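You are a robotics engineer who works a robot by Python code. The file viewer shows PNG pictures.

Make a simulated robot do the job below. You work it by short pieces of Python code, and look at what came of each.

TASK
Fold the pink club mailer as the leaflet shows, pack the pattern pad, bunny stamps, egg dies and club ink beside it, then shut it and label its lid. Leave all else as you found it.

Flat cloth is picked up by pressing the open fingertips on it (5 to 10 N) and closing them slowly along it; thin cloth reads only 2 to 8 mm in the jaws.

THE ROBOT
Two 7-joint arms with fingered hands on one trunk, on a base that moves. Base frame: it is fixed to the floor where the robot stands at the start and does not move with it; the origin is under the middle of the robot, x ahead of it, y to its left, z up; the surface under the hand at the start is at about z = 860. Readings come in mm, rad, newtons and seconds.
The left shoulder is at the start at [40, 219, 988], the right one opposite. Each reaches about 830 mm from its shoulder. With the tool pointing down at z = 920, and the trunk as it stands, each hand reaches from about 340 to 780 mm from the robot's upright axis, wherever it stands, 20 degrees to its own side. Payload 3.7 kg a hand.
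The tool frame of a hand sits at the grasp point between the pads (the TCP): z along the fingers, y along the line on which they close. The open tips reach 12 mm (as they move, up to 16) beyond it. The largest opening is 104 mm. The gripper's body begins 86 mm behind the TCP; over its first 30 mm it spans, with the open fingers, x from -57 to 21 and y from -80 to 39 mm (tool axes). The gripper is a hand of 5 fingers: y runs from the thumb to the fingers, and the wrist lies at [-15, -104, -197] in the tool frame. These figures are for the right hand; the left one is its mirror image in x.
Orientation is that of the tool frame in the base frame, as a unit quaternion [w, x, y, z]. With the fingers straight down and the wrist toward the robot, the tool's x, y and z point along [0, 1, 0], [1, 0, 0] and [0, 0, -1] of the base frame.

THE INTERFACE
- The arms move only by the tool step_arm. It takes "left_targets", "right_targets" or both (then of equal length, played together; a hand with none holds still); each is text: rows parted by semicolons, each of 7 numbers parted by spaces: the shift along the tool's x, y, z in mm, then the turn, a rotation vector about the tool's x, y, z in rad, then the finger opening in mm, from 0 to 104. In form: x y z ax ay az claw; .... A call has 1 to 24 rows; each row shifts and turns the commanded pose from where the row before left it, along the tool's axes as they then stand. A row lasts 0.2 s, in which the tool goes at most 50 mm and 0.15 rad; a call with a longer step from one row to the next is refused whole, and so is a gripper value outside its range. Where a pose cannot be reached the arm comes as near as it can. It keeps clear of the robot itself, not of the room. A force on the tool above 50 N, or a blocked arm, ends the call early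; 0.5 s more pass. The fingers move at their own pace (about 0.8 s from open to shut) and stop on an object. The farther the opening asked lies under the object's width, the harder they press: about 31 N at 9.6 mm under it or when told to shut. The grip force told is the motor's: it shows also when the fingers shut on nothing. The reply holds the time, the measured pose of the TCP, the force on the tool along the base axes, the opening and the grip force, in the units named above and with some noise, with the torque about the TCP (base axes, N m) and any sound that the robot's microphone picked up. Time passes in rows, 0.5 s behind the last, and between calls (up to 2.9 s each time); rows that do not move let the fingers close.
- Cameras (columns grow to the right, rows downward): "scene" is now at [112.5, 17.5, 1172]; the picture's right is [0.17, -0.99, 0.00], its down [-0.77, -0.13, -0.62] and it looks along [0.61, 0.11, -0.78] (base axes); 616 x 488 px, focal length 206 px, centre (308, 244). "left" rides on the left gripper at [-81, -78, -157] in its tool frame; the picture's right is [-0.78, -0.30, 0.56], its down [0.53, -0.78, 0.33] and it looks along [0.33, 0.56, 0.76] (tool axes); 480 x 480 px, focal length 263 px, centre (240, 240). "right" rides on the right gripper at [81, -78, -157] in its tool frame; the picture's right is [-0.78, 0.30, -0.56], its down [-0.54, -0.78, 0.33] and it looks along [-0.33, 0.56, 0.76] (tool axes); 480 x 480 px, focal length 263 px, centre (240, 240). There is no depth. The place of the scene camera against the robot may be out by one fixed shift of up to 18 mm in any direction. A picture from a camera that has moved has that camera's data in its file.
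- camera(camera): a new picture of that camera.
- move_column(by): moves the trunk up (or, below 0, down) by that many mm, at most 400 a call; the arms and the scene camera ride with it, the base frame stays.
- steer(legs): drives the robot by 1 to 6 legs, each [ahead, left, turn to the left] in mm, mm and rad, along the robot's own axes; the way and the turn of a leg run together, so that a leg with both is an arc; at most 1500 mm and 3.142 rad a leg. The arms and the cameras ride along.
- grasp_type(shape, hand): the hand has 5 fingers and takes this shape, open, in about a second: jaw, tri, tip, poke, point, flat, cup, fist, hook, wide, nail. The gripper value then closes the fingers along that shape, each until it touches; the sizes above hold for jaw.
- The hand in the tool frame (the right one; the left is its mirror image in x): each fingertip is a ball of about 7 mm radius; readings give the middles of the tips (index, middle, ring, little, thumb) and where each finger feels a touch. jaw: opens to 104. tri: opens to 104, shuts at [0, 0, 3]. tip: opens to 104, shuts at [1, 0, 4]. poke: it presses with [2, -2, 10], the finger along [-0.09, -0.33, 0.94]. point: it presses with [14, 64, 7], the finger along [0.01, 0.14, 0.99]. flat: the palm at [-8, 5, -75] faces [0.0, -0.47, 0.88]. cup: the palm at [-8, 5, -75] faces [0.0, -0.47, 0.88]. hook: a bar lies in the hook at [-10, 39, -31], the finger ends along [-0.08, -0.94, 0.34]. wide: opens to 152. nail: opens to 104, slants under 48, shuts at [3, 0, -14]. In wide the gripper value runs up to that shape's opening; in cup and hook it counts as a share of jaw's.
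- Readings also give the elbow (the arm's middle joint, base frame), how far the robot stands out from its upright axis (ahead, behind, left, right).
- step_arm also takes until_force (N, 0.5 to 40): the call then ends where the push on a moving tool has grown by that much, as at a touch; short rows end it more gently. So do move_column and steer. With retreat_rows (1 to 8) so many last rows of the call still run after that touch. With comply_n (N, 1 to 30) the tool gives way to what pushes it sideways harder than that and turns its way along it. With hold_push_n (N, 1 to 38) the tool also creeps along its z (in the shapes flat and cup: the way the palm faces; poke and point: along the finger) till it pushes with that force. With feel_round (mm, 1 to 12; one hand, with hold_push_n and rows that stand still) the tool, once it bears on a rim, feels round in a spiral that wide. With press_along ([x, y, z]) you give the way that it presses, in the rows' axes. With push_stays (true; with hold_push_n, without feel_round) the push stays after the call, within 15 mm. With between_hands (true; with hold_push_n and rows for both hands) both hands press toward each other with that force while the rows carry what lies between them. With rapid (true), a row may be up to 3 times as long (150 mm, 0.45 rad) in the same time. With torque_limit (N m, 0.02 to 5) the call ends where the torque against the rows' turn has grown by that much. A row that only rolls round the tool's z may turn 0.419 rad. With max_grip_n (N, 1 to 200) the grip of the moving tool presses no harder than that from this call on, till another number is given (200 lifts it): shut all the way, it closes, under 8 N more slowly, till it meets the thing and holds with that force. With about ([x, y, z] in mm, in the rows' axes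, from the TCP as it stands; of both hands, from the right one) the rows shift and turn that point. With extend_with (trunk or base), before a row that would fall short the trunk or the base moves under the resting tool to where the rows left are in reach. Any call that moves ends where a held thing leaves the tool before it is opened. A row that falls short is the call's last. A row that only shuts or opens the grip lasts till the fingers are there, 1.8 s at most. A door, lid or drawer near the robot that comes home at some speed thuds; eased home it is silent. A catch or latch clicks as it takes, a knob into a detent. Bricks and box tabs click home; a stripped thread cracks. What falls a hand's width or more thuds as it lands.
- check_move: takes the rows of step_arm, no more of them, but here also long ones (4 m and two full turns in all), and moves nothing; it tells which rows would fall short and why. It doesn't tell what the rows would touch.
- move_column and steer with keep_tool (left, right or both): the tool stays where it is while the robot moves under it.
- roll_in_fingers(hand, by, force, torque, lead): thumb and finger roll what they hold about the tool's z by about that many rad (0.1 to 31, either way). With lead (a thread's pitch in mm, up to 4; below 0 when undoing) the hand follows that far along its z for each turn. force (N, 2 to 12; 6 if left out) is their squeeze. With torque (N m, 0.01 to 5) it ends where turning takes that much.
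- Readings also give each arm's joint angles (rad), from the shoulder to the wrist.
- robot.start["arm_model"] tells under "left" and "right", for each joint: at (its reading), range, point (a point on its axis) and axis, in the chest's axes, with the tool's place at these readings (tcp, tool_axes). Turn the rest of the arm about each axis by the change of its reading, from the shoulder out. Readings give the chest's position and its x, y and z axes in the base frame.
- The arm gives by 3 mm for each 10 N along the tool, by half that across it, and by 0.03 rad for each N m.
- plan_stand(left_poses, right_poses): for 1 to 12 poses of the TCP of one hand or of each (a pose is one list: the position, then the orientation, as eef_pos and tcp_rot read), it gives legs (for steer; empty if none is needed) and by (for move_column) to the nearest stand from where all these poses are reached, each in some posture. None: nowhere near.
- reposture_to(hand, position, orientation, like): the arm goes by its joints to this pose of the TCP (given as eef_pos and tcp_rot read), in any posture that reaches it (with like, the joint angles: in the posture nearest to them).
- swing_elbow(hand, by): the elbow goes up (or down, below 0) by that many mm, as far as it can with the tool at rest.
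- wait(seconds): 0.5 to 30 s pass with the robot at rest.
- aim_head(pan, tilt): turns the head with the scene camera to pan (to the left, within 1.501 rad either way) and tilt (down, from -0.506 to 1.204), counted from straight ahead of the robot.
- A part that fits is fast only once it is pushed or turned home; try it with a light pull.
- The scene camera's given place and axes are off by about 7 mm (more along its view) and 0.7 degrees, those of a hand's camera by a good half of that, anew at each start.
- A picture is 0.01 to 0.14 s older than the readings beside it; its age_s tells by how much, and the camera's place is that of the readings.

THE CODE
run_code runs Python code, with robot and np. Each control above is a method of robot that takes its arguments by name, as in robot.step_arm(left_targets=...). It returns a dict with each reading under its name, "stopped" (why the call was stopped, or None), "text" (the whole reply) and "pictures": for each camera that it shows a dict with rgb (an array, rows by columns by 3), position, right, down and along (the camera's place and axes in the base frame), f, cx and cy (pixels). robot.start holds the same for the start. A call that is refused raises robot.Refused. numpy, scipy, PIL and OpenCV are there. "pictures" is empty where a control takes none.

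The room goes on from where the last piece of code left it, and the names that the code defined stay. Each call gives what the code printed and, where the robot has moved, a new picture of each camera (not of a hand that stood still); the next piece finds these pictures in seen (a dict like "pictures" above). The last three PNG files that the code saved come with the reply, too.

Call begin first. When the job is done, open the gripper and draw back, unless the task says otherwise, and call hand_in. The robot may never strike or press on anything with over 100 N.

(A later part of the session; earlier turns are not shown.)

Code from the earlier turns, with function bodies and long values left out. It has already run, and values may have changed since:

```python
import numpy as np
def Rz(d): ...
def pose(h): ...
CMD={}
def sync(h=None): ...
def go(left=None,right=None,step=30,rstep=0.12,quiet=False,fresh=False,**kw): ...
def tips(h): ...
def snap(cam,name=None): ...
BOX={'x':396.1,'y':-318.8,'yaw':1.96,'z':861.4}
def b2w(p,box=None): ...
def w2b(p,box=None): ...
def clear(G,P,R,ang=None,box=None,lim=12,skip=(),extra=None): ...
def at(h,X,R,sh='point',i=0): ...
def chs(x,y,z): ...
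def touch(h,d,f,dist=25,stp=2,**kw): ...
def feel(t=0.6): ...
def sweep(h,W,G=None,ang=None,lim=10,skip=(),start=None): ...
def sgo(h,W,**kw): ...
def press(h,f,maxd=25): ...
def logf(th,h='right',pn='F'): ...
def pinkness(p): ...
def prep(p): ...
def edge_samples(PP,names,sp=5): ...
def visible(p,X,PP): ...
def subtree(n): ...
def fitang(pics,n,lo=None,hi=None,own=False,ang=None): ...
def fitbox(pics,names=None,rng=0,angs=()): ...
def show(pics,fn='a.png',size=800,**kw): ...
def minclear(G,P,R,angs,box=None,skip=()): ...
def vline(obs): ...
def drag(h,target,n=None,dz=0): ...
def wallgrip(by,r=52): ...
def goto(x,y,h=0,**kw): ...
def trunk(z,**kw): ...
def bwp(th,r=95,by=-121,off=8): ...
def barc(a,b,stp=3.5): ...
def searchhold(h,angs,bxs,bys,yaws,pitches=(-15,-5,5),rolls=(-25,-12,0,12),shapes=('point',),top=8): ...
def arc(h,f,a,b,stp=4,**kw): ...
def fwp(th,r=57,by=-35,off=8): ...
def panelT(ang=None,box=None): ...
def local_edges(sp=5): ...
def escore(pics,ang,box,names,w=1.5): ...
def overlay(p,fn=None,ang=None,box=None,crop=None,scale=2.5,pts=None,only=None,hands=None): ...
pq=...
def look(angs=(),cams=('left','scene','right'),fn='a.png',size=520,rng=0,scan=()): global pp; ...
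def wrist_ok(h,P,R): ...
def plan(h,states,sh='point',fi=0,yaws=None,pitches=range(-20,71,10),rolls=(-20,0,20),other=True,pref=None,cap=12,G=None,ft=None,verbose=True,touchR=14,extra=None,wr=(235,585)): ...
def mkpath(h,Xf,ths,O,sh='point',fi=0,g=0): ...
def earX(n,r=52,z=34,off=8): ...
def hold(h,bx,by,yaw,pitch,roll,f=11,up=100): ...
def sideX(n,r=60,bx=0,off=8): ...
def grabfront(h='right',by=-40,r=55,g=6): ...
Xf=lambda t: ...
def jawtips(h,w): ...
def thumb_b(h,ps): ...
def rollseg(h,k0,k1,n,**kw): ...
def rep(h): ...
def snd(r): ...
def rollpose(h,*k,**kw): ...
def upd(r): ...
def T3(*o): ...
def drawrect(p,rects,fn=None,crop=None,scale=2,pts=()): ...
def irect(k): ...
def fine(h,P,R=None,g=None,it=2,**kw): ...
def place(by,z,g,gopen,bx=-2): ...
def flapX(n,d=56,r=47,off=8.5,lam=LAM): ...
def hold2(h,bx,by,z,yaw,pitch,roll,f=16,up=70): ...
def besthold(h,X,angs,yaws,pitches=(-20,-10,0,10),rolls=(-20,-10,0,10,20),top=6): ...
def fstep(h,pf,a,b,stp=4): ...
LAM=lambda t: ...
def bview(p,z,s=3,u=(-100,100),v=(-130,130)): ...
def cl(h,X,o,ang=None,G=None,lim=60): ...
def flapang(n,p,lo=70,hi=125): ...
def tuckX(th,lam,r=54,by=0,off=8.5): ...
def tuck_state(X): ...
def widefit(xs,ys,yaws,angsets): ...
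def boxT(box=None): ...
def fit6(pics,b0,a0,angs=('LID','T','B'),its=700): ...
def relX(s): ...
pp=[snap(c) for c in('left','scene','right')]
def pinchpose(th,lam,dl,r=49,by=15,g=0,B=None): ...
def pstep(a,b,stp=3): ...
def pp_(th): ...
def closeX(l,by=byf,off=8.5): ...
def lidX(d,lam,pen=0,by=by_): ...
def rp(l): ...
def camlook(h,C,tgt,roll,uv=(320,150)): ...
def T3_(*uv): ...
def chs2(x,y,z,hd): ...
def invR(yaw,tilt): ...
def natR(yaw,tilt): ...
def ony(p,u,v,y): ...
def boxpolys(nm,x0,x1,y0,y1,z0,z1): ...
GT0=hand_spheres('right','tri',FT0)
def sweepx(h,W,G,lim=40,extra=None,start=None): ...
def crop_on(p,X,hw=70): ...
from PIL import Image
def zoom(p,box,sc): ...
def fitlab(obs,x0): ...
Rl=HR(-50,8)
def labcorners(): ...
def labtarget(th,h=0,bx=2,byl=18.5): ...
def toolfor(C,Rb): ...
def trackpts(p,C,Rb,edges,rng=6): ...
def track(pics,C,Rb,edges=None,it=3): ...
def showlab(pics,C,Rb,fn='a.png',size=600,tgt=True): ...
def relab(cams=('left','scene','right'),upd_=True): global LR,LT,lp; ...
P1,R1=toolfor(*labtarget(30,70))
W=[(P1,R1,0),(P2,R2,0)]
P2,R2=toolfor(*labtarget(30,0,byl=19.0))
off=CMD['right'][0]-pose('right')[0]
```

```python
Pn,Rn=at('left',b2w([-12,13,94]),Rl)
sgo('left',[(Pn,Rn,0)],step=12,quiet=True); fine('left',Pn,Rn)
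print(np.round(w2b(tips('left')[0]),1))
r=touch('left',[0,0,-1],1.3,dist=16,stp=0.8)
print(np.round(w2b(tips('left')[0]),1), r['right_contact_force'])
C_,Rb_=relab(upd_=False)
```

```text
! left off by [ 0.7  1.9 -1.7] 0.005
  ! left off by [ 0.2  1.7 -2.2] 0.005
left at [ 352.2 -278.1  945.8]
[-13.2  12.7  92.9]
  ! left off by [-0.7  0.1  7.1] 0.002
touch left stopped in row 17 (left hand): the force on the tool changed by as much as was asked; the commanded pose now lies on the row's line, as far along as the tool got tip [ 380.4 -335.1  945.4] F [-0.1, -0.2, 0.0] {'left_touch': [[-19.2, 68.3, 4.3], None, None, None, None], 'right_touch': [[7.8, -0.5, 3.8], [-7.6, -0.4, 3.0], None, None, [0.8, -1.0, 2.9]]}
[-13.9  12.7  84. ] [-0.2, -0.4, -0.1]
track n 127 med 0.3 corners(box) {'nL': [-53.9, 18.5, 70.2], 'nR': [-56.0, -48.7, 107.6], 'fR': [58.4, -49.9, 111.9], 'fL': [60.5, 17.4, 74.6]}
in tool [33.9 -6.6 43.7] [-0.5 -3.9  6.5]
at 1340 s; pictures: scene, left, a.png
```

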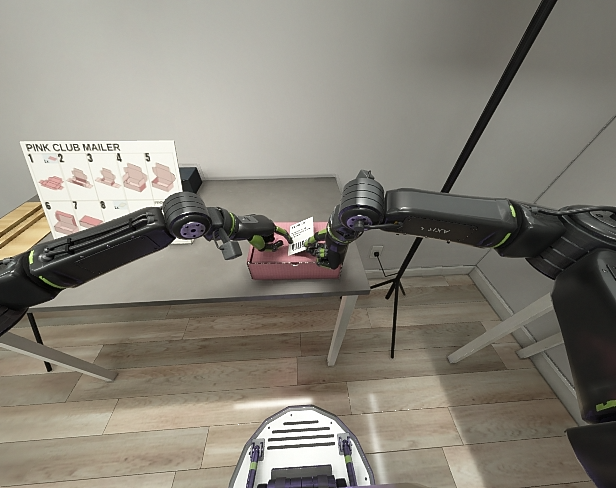

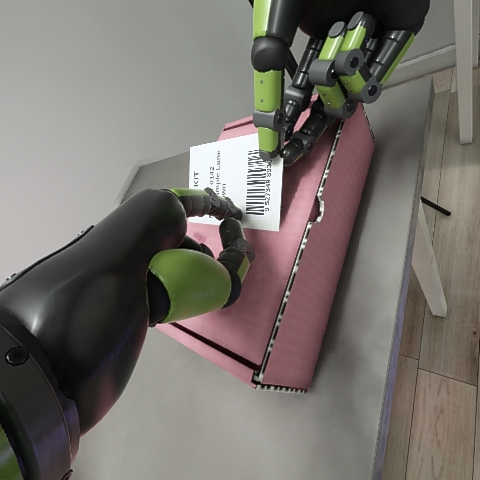

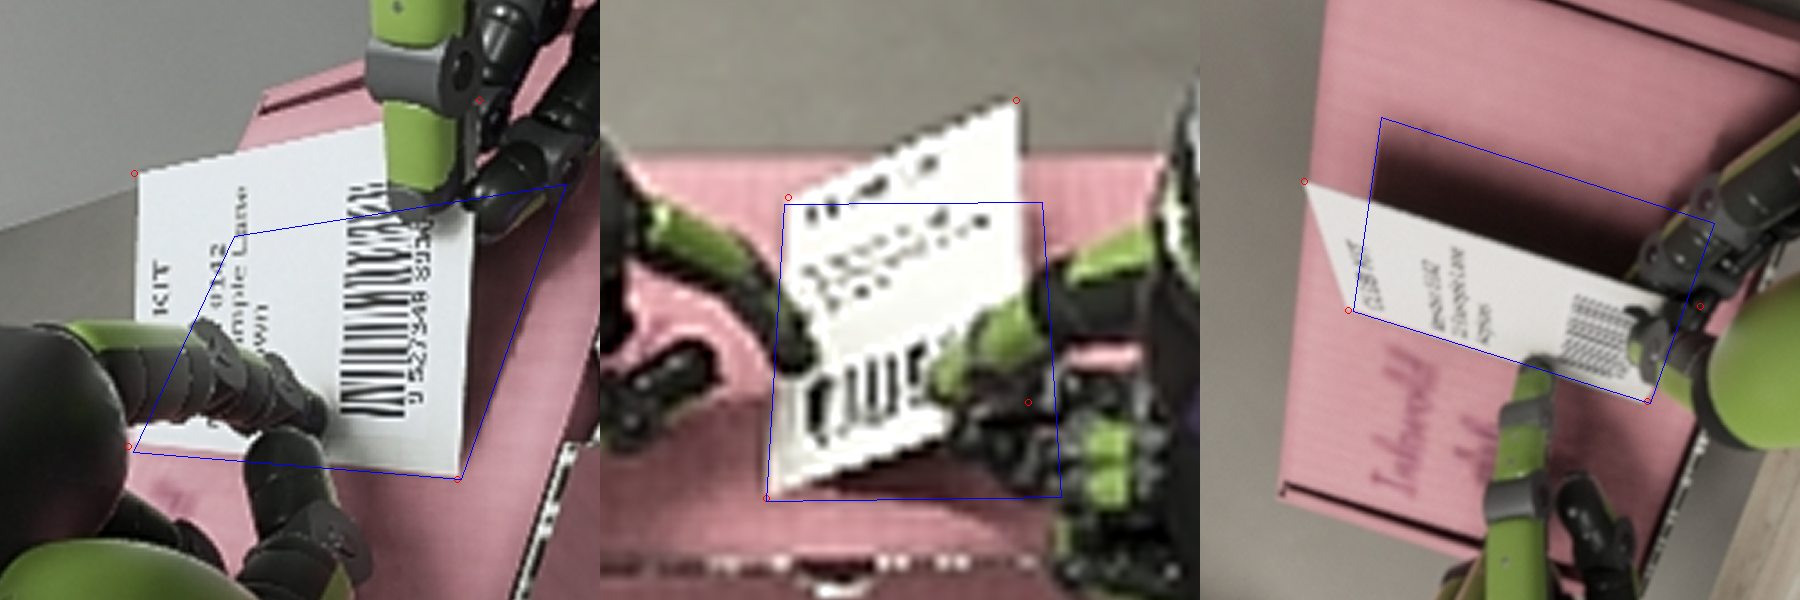

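```python
P,R=pose('left'); pa=(R.T@np.array([0,0,-1.])).round(3).tolist()
r=robot.step_arm(left_targets=';'.join(['0 0 0 0 0 0 0']*5),hold_push_n=2,press_along=pa,push_stays=True); upd(r)
print(r['stopped'],np.round(w2b(tips('left')[0]),1),r['left_contact_force'],r['right_contact_force'])
print([l for l in r['text'].split('\n') if 'push' in l or 'mean' in l or 'sound' in l])
C_,Rb_=relab(upd_=False)
```

```text
None [-13.4  12.1  83.4] [0.3, 0.8, 1.8] [0.4, -0.5, -0.6]
['left_mean force: [-0.45, 0.64, 1.77]', 'right_mean force: [0.26, -0.56, -0.54]']
track n 129 med 0.25 corners(box) {'nL': [-53.2, 19.0, 70.3], 'nR': [-55.7, -48.4, 107.5], 'fR': [58.7, -50.4, 111.4], 'fL': [61.2, 16.9, 74.2]}
in tool [34.5 -6.4 44.1] [-0.6 -3.4  6.6]
at 1341 s; pictures: scene, left, a.png
```

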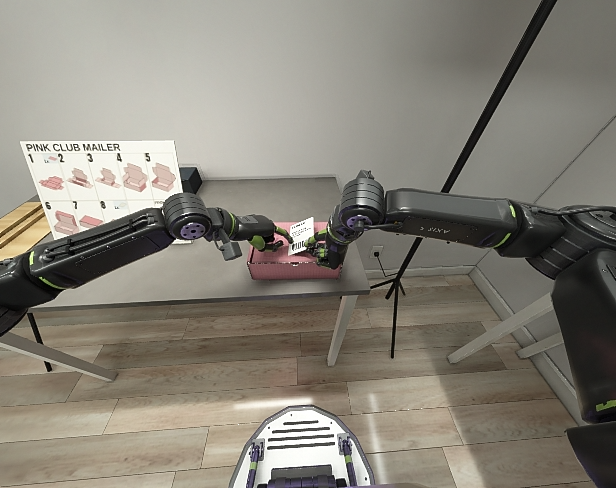

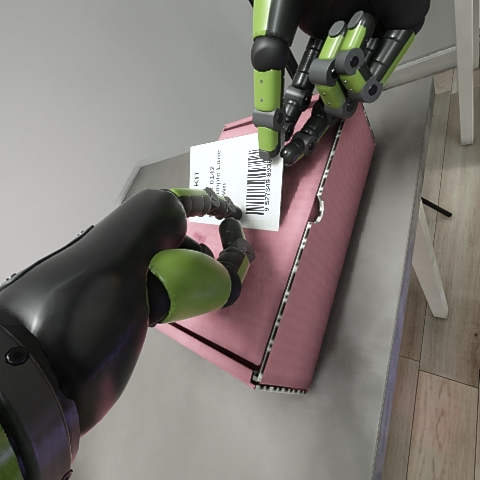

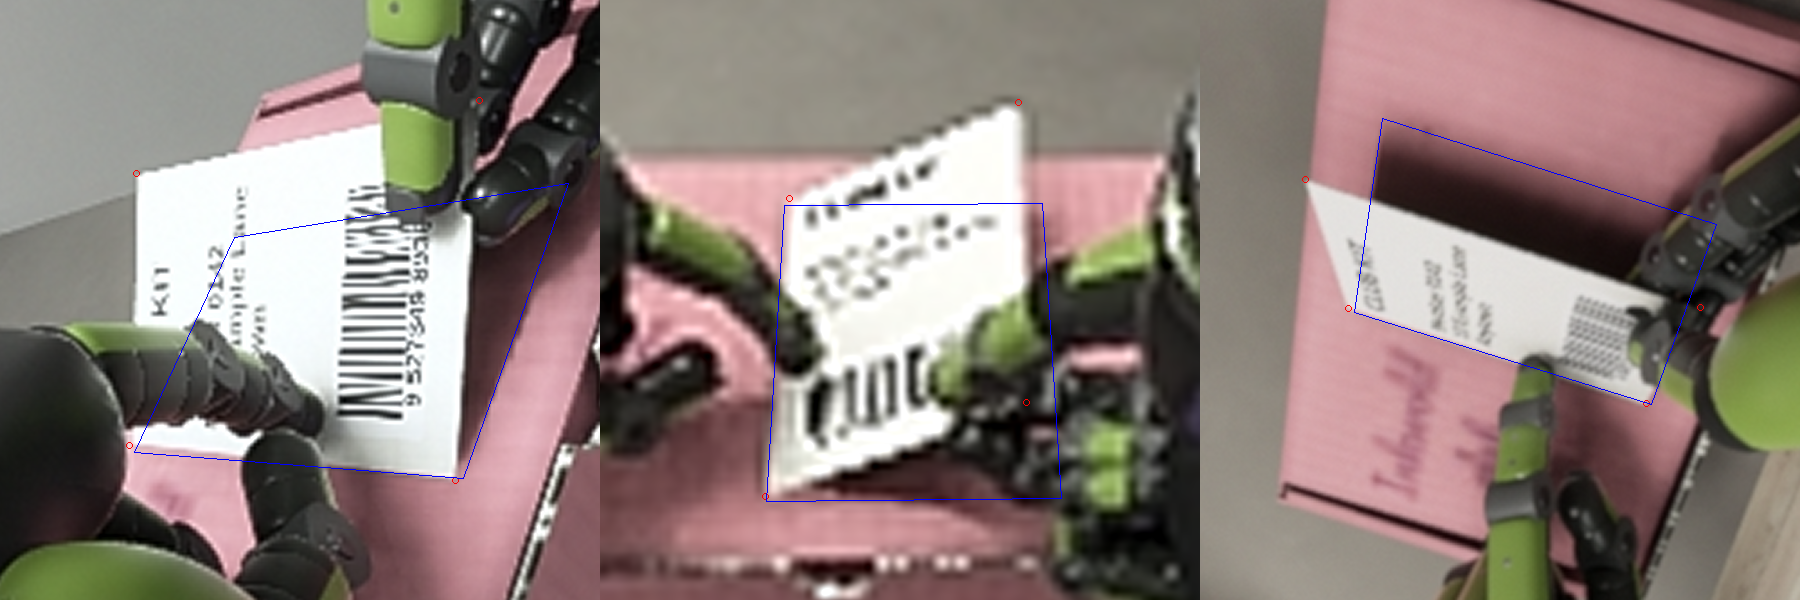

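```python
Pc,Rc=CMD['right']; nrm=Rb_[:,2]
r=go(right=[(Pc+nrm*1,Rc,5,2),(Pc+nrm*3,Rc,12,3)])
print(np.round(w2b(tips('left')[0]),1),r['left_contact_force'],r['right_contact_force'])
lp=[snap(c) for c in ('left','scene','right')]
C_,Rb_=track(lp,C_,Rb_); showlab(lp,C_,Rb_)
print(np.round((np.array(tips('right'))-C_)@Rb_,1))
```

```text
t 1343.3 stopped: None
  right [345.5, -383.6, 964.9] z [ 0.45  0.71 -0.54] y [-0.06 -0.58 -0.81] F [-0.1, -0.7, -0.5] w 10.3 g 0.1 tri
     q [1.524, 0.648, -1.518, 1.976, -1.869, 1.309, 0.164] elb [157.1, -739.4, 1142.4]
  * left_still pressing with 2
  * left_touch [[-19.1, 66.8, 5.4], None, None, None, None]
  * right joints allow a turn about the tool's z of [6.283, -1.047]
[-14.4  13.1  82.2] [0.4, 0.5, 0.4] [-0.1, -0.7, -0.5]
track n 129 med 0.34 corners(box) {'nL': [-54.4, 18.6, 70.6], 'nR': [-56.6, -51.3, 102.9], 'fR': [57.8, -52.9, 107.3], 'fL': [60.0, 17.0, 75.1]}
[[ -39.2  -28.4   -6.9]
 [ -56.8  -19.3   -7.3]
 [ -93.1  -63.8   24.9]
 [-106.2  -65.5   26.2]
 [ -46.1  -19.4   19.5]]
at 1343 s; pictures: scene, right, left, a.png
```

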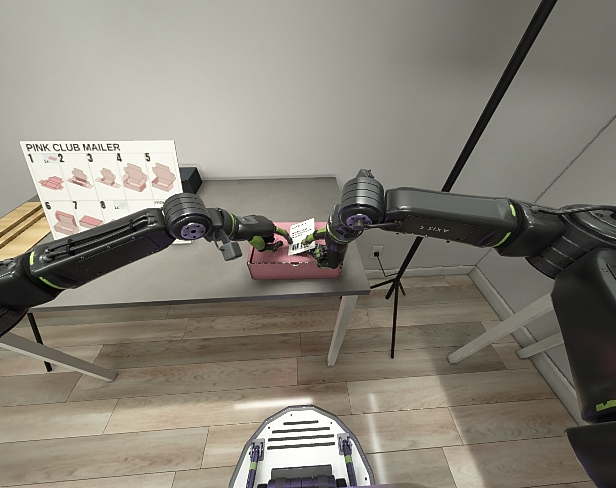

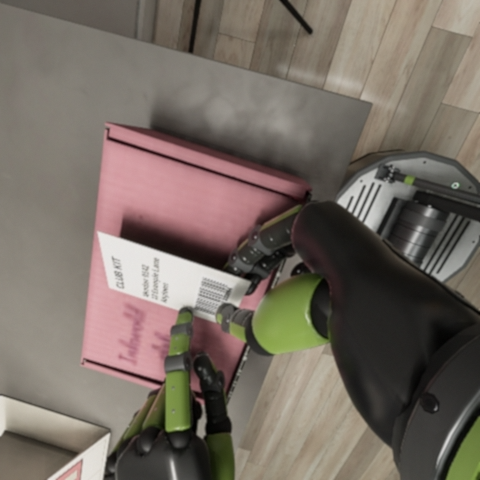

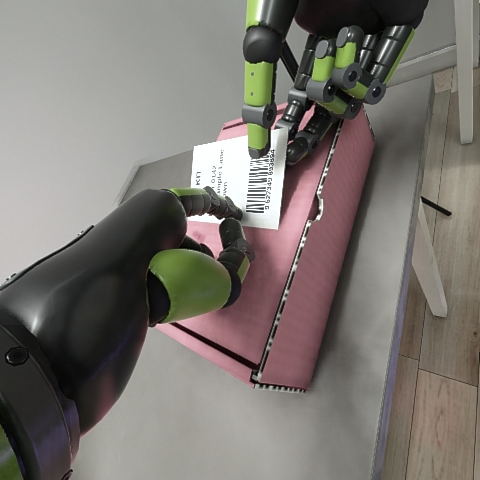

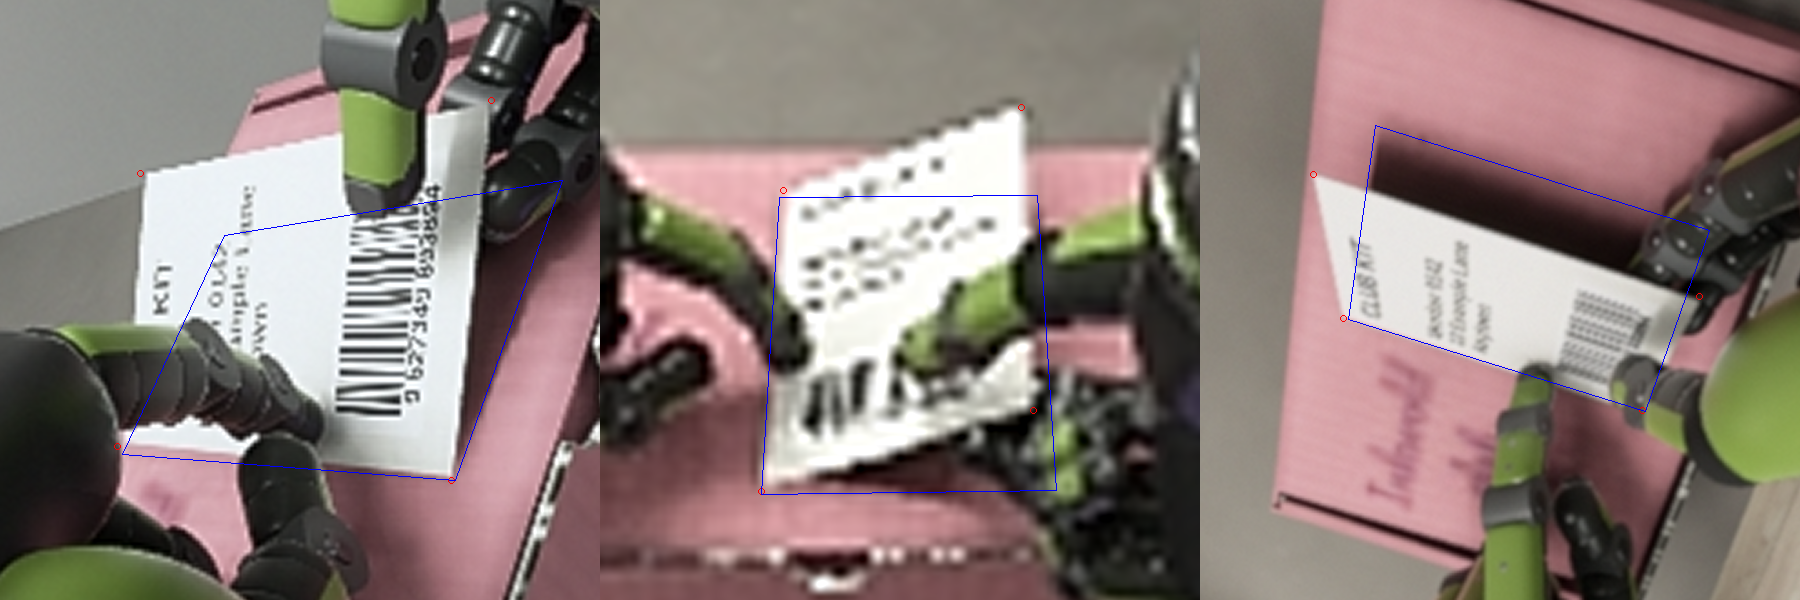

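```python
Pc,Rc=CMD['right']; d=Rb_@np.array([-0.75,-0.66,0]); print(d)
for s in (0,12,24,36): print(s,clear(GT0,pose('right')[0]+d*s,Rc,lim=20))
r=go(right=[(Pc+d*36,Rc,12,24)])
print(np.round(w2b(tips('left')[0]),1),r['left_contact_force'],r['right_contact_force'])
lp=[snap(c) for c in ('left','scene','right')]
C_,Rb_=track(lp,*labtarget(0)); showlab(lp,C_,Rb_)
```

```text
[-0.785 -0.567  0.247]
0 {'index-LID': 16.2, 'middle-F': 13.8, 'middle-LID': 11.3, 'middle-T': 13.3}
12 {'index-LID': 19.4, 'middle-F': 14.7, 'middle-LID': 14.4, 'middle-T': 14.6}
24 {'middle-F': 16.1, 'middle-LID': 18.2, 'middle-T': 18.2}
36 {'middle-F': 19.9}
t 1348.5 stopped: None
  right [318.0, -403.5, 974.1] z [ 0.45  0.71 -0.54] y [-0.06 -0.58 -0.81] F [0.4, 1.0, 0.0] w 10.7 g 0.1 tri
     q [1.532, 0.737, -1.501, 2.1, -1.857, 1.333, 0.195] elb [138.3, -762.7, 1149.4]
  * left_still pressing with 2
  * left_touch [[-13.5, 61.7, 6.0], None, None, None, None]
  * right joints allow a turn about the tool's z of [5.76, -1.047]
[-15.2  12.3  77. ] [-0.6, -0.2, -0.4] [0.4, 1.0, 0.0]
track n 131 med 0.25 corners(box) {'nL': [-54.0, 17.9, 71.0], 'nR': [-57.1, -59.1, 70.8], 'fR': [57.2, -63.7, 74.6], 'fL': [60.3, 13.2, 74.8]}
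at 1348 s; pictures: scene, right, left, a.png
```

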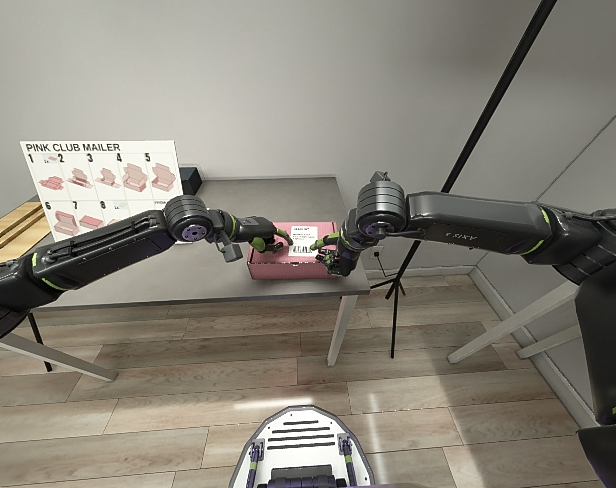

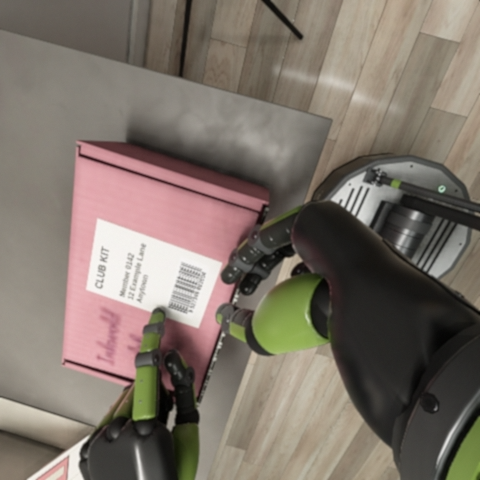

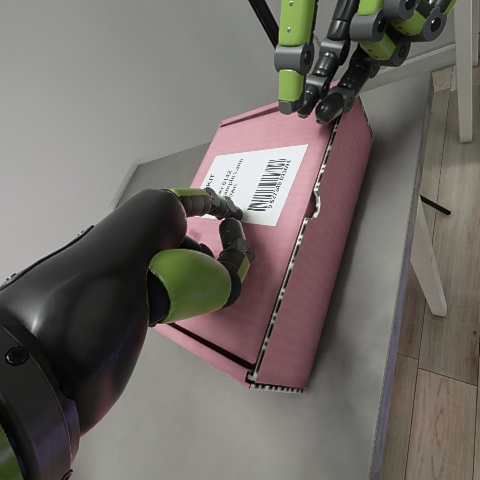

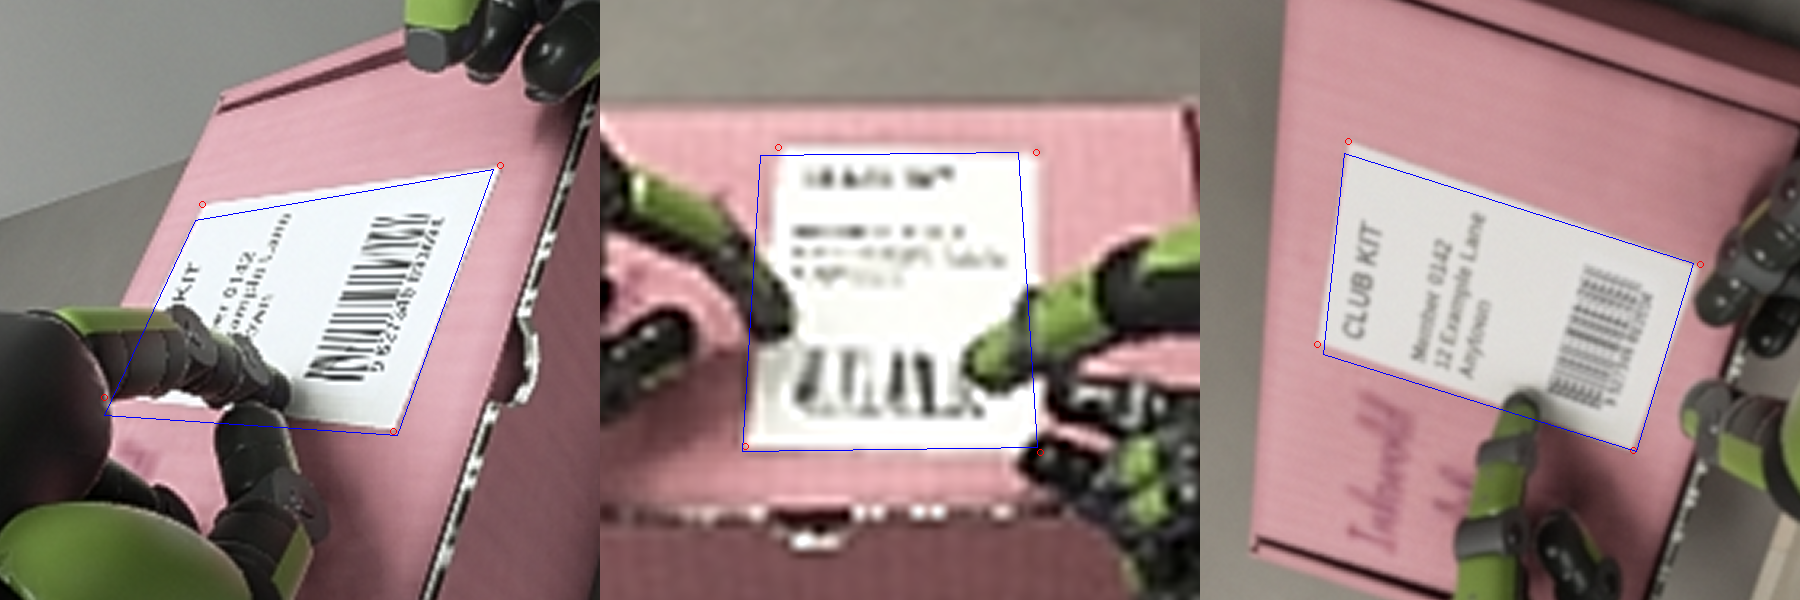

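```python
Pc,Rc=CMD['right']
r=sgo('right',[(Pc+[-10,-25,45],Rc,12),(Pc+[0,-20,110],Rc,12)],step=20,quiet=True)
P,R=pose('left')
r=go(left=[(P+[0,0,12],R,0,3),(P+[0,10,50],R,0,3)],fresh=True,quiet=True)
W=[(*at('left',b2w([0,95,170]),Rl),0)]
r=sgo('left',W,step=25,quiet=True)
look(fn='b.png')
lp=pp
C_,Rb_=track(lp,C_,Rb_,edges=[('fL','fR',.08,.92),('fL','nL',.05,.95),('fR','nR',.05,.95),('nL','nR',.08,.92)]); showlab(lp,C_,Rb_)
```

```text
box {'x': 394.46, 'y': -350.8, 'yaw': -1.55, 'z': 861.4} {} score 17489
track n 144 med 0.26 corners(box) {'nL': [-54.2, 20.8, 71.2], 'nR': [-57.8, -56.1, 70.6], 'fR': [56.5, -61.5, 74.5], 'fL': [60.1, 15.4, 75.1]}
at 1353 s; pictures: scene, right, left, b.png, a.png
```

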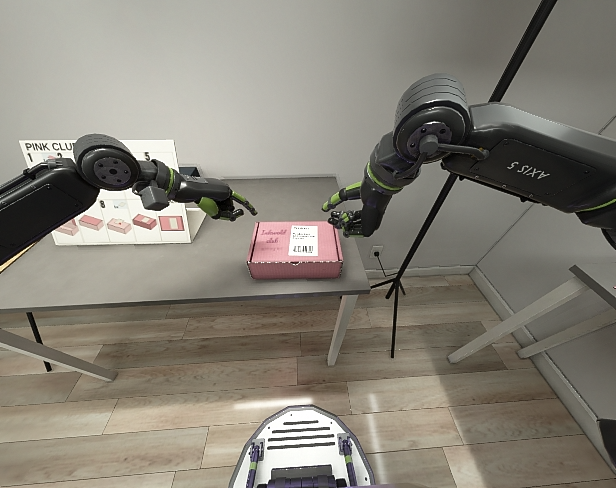

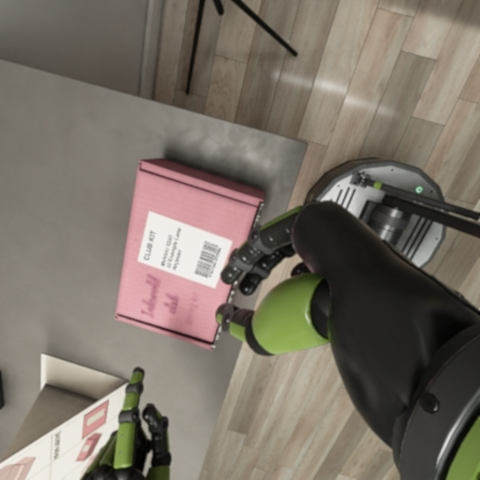

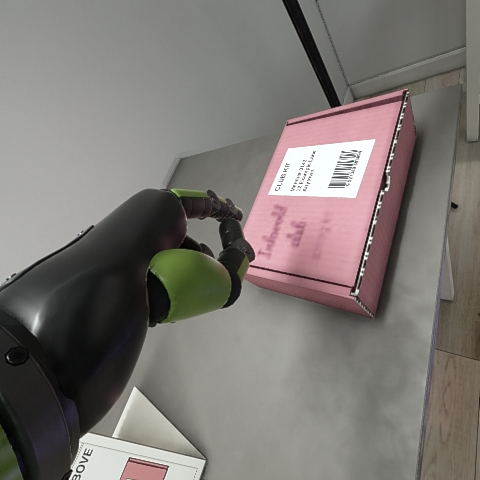

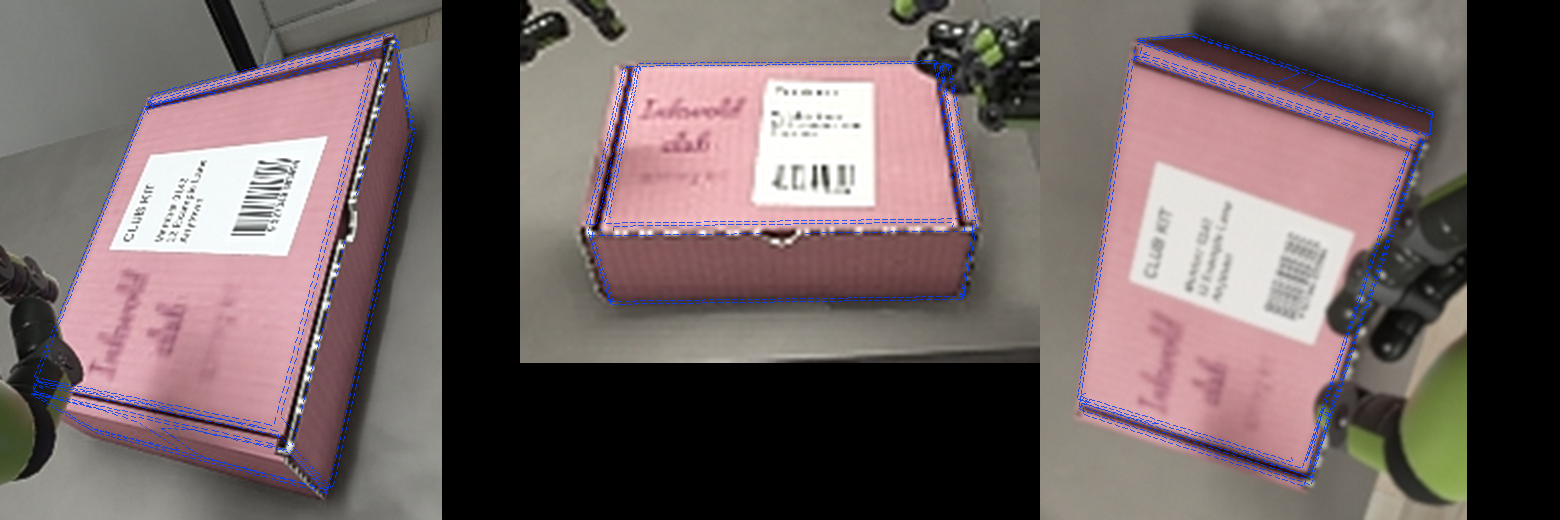

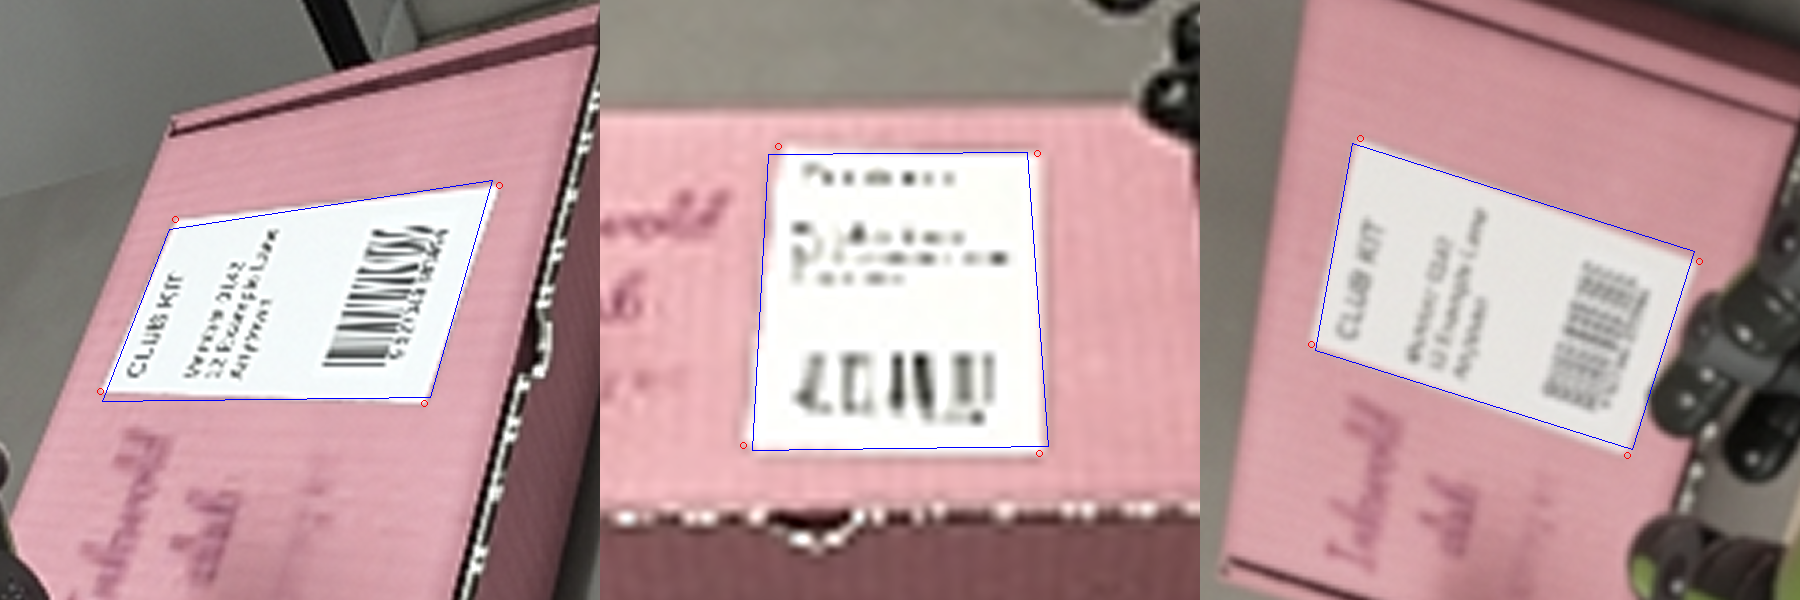

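```python
import cv2
ALLE=[('fL','fR',.08,.92),('fL','nL',.05,.95),('fR','nR',.05,.95),('nL','nR',.08,.92)]
def top(p,sc=3):
    bx=np.arange(100,-100,-1/sc); by=np.arange(140,-140,-1/sc); BY,BX=np.meshgrid(by,bx)
    Z=72.6+BX*0.03; Rb=Rz(BOXT['yaw']); Wp=np.stack([BX,BY,Z],-1)@Rb.T+[BOXT['x'],BOXT['y'],BOXT['z']]
    d=Wp-np.array(p['position']); zz=d@np.array(p['along'])
    u=p['cx']+p['f']*(d@np.array(p['right']))/zz; v=p['cy']+p['f']*(d@np.array(p['down']))/zz
    return cv2.remap(p['rgb'],(u-.5).astype('f'),(v-.5).astype('f'),cv2.INTER_CUBIC)
BOXT=dict(BOX)
def rel(a,b,sc=3):
    """motion (mm, deg) of label and of lid print between two top views"""
    out={}
    for nm,(x0,x1,y0,y1) in {'label':(66,-62,26,-68),'lid':(92,-60,130,30)}.items():
        r0,r1,c0,c1=[int(v) for v in ((100-x0)*sc,(100-x1)*sc,(140-y0)*sc,(140-y1)*sc)]
        A=cv2.cvtColor(a,cv2.COLOR_RGB2GRAY)[r0:r1,c0:c1].astype('f'); B=cv2.cvtColor(b,cv2.COLOR_RGB2GRAY)[r0:r1,c0:c1].astype('f')
        M=np.eye(2,3,dtype='f')
        try:
            cc,M=cv2.findTransformECC(A,B,M,cv2.MOTION_EUCLIDEAN,(3,200,1e-6),None,9)
            c=np.array([(c1-c0)/2,(r1-r0)/2,1]); m=(M@c-c[:2])/sc
            out[nm]=(round(-m[1],2),round(-m[0],2),round(-np.degrees(np.arctan2(M[1,0],M[0,0])),2),round(cc,3))
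        except Exception as e: out[nm]=None
    return out
Phome=CMD['left']
ta=top(snap('right'))
def dragtest(bx,by,d,f=2):
    Pn,Rn=at('left',b2w([bx,by,90]),Rl)
    sgo('left',[(Pn+[0,15,30],Rn,0),(Pn,Rn,0)],step=22,quiet=True)
    r=touch('left',[0,0,-1],1.3,dist=16,stp=1)
    P,R=pose('left'); pa=(R.T@np.array([0,0,-1.])).round(3).tolist()
    s=R.T@Rz(BOX['yaw'])@np.array([d[0],d[1],0.])/6
    rows=['0 0 0 0 0 0 0']*4+['%.3f %.3f %.3f 0 0 0 0'%tuple(s)]*6
    t0=tips('left')[0]
    r=robot.step_arm(left_targets=';'.join(rows),hold_push_n=f,press_along=pa); upd(r)
    print('drag',r['stopped'],np.round(w2b(tips('left')[0])-w2b(t0),1),r['left_contact_force'])
    r=robot.step_arm(left_targets=';'.join(['%.3f %.3f %.3f 0 0 0 0'%tuple(R.T@np.array([0,0,4.]))]*3)); upd(r); sync('left')
    sgo('left',[(pose('left')[0]+[0,10,30],Rn,0),(Phome[0],Phome[1],0)],step=25,quiet=True)
dragtest(48,-22,(0,4))
tb=top(snap('right')); print(rel(ta,tb))
Image.fromarray(np.hstack([ta,tb])).save('a.png')
```

```text
! left off by [-0.2 -0.6  5.3] 0.0
touch left stopped in row 12 (left hand): the force on the tool changed by as much as was asked; the commanded pose now lies on the row's line, as far along as the tool got tip [ 441.8 -373.5  941.3] F [0.2, -1.0, 0.4] {'left_touch': [[-12.8, 61.3, 6.4], None, None, None, None]}
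drag None [ 0.4  4.3 -0.2] [0.1, -0.7, 1.4]
{'label': (np.float64(-0.09), np.float64(0.07), np.float32(-0.04), 0.99), 'lid': (np.float64(0.02), np.float64(0.03), np.float32(-0.01), 0.998)}
at 1365 s; pictures: scene, left, a.png
```

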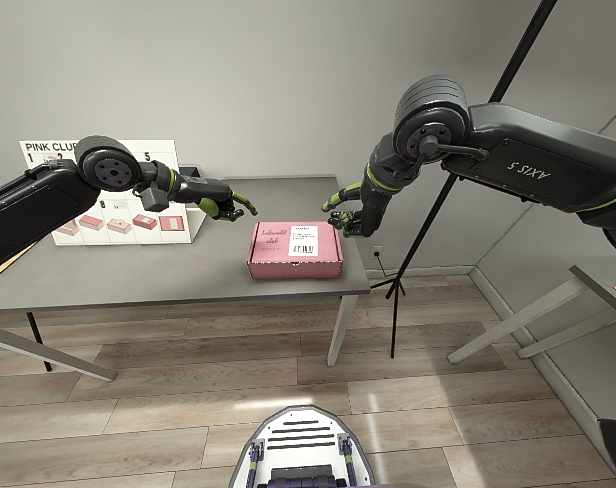

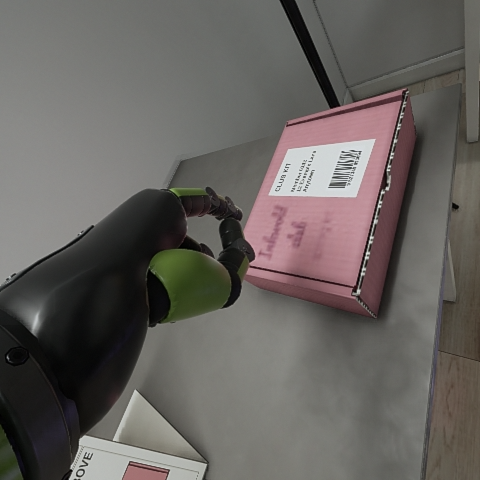

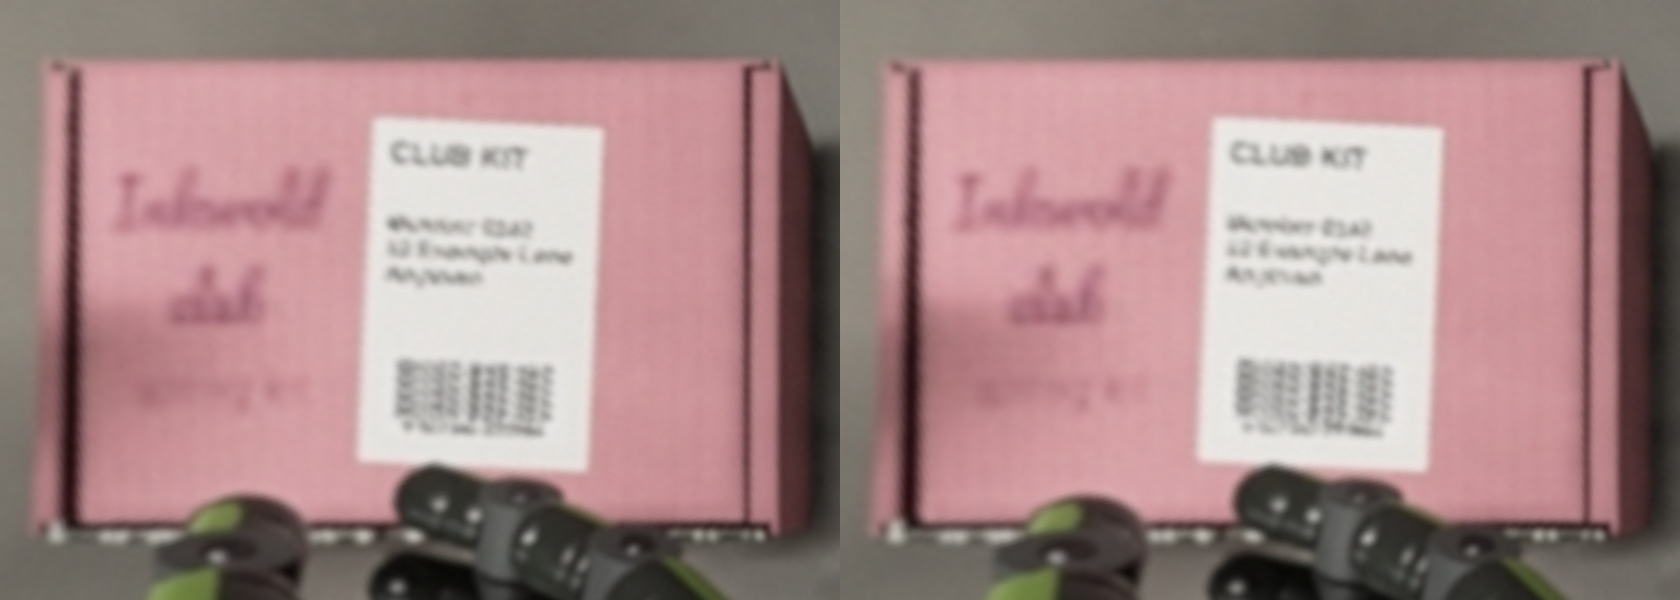

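```python
def labpt(u,v,h): return C_+Rb_@np.array([u,v,0.])+[0,0,h]
def presspt(u,v,f=10,n=8,first=False,pic=False):
    Pn,Rn=at('left',labpt(u,v,14),Rl)
    W=[(Pn+[0,15,30],Rn,0)] if first else []
    sgo('left',W+[(Pn,Rn,0)],step=20,quiet=True)
    P,R=pose('left'); 
    r=go(left=[(CMD['left'][0]+[0,0,-13],Rn,0,9)],until_force=2,quiet=True)
    z0=tips('left')[0][2]
    pa=(R.T@np.array([0,0,-1.])).round(3).tolist()
    r=robot.step_arm(left_targets=';'.join(['0 0 0 0 0 0 0']*n),hold_push_n=f,press_along=pa); upd(r)
    t=tips('left')[0]
    print((u,v),r['stopped'],'tip',np.round(Rb_.T@(t-C_),1),'sag',round(z0-t[2],1),'F',r.get('left_mean force'),r['left_contact_force'],{k:v for k,v in r.items() if 'sound' in k})
    if pic:
        global pq; pq=[snap('left'),snap('right')]
    r=robot.step_arm(left_targets=';'.join(['%.3f %.3f %.3f 0 0 0 0'%tuple(R.T@np.array([0,0,6.]))]*3)); upd(r); sync('left')
presspt(0,0,first=True,pic=True,n=10)
Image.fromarray(np.hstack([pq[0]['rgb'],pq[1]['rgb']])).resize((1600,800)).save('a.png')
```

```text
! left off by [-0.6 -0.4  4. ] 0.007
(0, 0) None tip [ 1.5 -0.8  3.5] sag 1.8 F [-1.01, 1.59, 7.49] [-2.2, 1.7, 9.4] {}
at 1373 s; pictures: scene, left, a.png
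```

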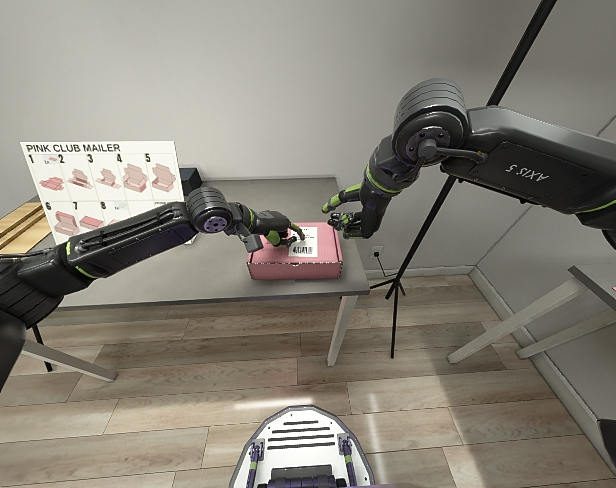

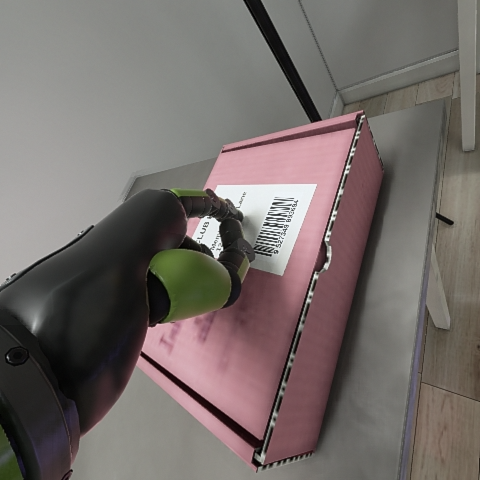

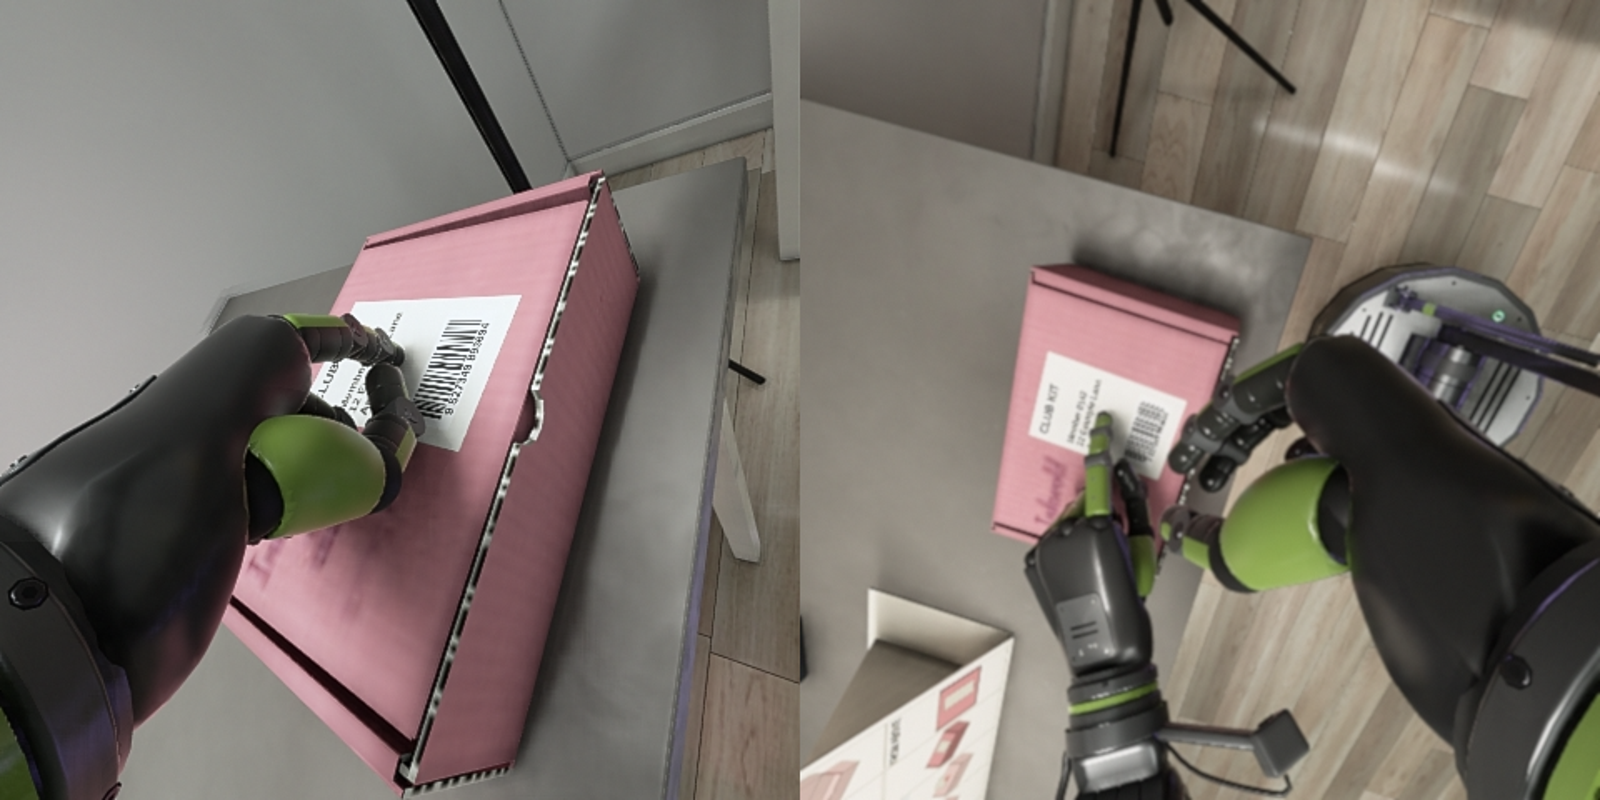

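```python
Pc,Rc=CMD['right']
r=sgo('right',[(Pc+[15,-75,0],Rc,12)],step=25,quiet=True)
for (u,v) in [(0,27),(46,27),(46,0),(46,-27),(0,-27),(-46,-27),(-46,0),(-46,27),(-23,0),(23,0)]:
    presspt(u,v,f=8,n=8)
sgo('left',[(pose('left')[0]+[0,10,30],Rl,0),(Phome[0],Phome[1],0)],step=25,quiet=True)
look(angs=['LID'],fn='b.png'); lp=pp
C2,Rb2=track(lp,C_,Rb_,edges=ALLE); showlab(lp,C2,Rb2)
```

```text
! left off by [4.1 0.2 3.4] 0.007
(0, 27) None tip [ 2.5 26.7  4.5] sag -0.0 F [0.04, 1.08, 5.67] [0.0, 1.2, 7.1] {}
  ! left off by [ 1.3 -0.4  4.6] 0.008
(46, 27) None tip [48.  28.3  2.2] sag 2.9 F [-0.47, 0.26, 6.01] [0.8, -0.7, 6.9] {}
  ! left off by [-1.1 -0.2  3.7] 0.011
(46, 0) None tip [46.4 -2.   4. ] sag 0.8 F [-1.0, 1.04, 5.94] [-1.4, 1.5, 7.3] {}
  ! left off by [ 2.  -0.3  3.8] 0.01
(46, -27) None tip [ 46.2 -28.3   5.1] sag 0.4 F [-0.38, 1.08, 5.23] [-1.0, 0.6, 8.2] {}
  ! left off by [1.3 0.9 4.8] 0.005
(0, -27) None tip [  1.7 -25.7   4.4] sag 1.9 F [-1.36, 1.04, 5.35] [-1.9, 0.8, 8.7] {}
  ! left off by [1.2 1.8 4.9] 0.003
(-46, -27) None tip [-44.2 -26.8   3.8] sag 2.2 F [-0.7, 0.72, 5.57] [0.0, 0.6, 7.8] {}
  ! left off by [0.5 0.1 4.7] 0.007
(-46, 0) None tip [-44.5   0.1   3.5] sag 0.7 F [-0.91, 1.51, 5.51] [-1.5, 1.4, 8.0] {}
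  ! left off by [-0.  -2.7  1.2] 0.008
  ! left off by [-1.9 -1.5  4.3] 0.008
(-46, 27) None tip [-48.1  25.2   3.9] sag 1.6 F [-0.63, 1.37, 5.53] [-1.3, 2.1, 7.8] {}
  ! left off by [-0.1 -1.3  4. ] 0.005
(-23, 0) None tip [-21.5  -0.8   2.7] sag 2.7 F [-0.75, 0.83, 6.15] [-1.1, 1.4, 8.1] {}
  ! left off by [-1.2  0.5  3.9] 0.004
(23, 0) None tip [23.3 -1.   4.3] sag 0.6 F [-0.86, 1.36, 6.06] [-0.4, 2.0, 7.3] {}
  ! left off by [0.4 2.3 2.8] 0.008
box {'x': 393.41, 'y': -347.1, 'yaw': -1.57, 'z': 861.4} {'LID': 95.3} score 16791
track n 143 med 0.28 corners(box) {'nL': [-53.5, 16.7, 70.7], 'nR': [-56.9, -60.2, 70.2], 'fR': [57.5, -65.3, 73.5], 'fL': [60.8, 11.6, 74.0]}
at 1440 s; pictures: scene, right, left, b.png, a.png
```

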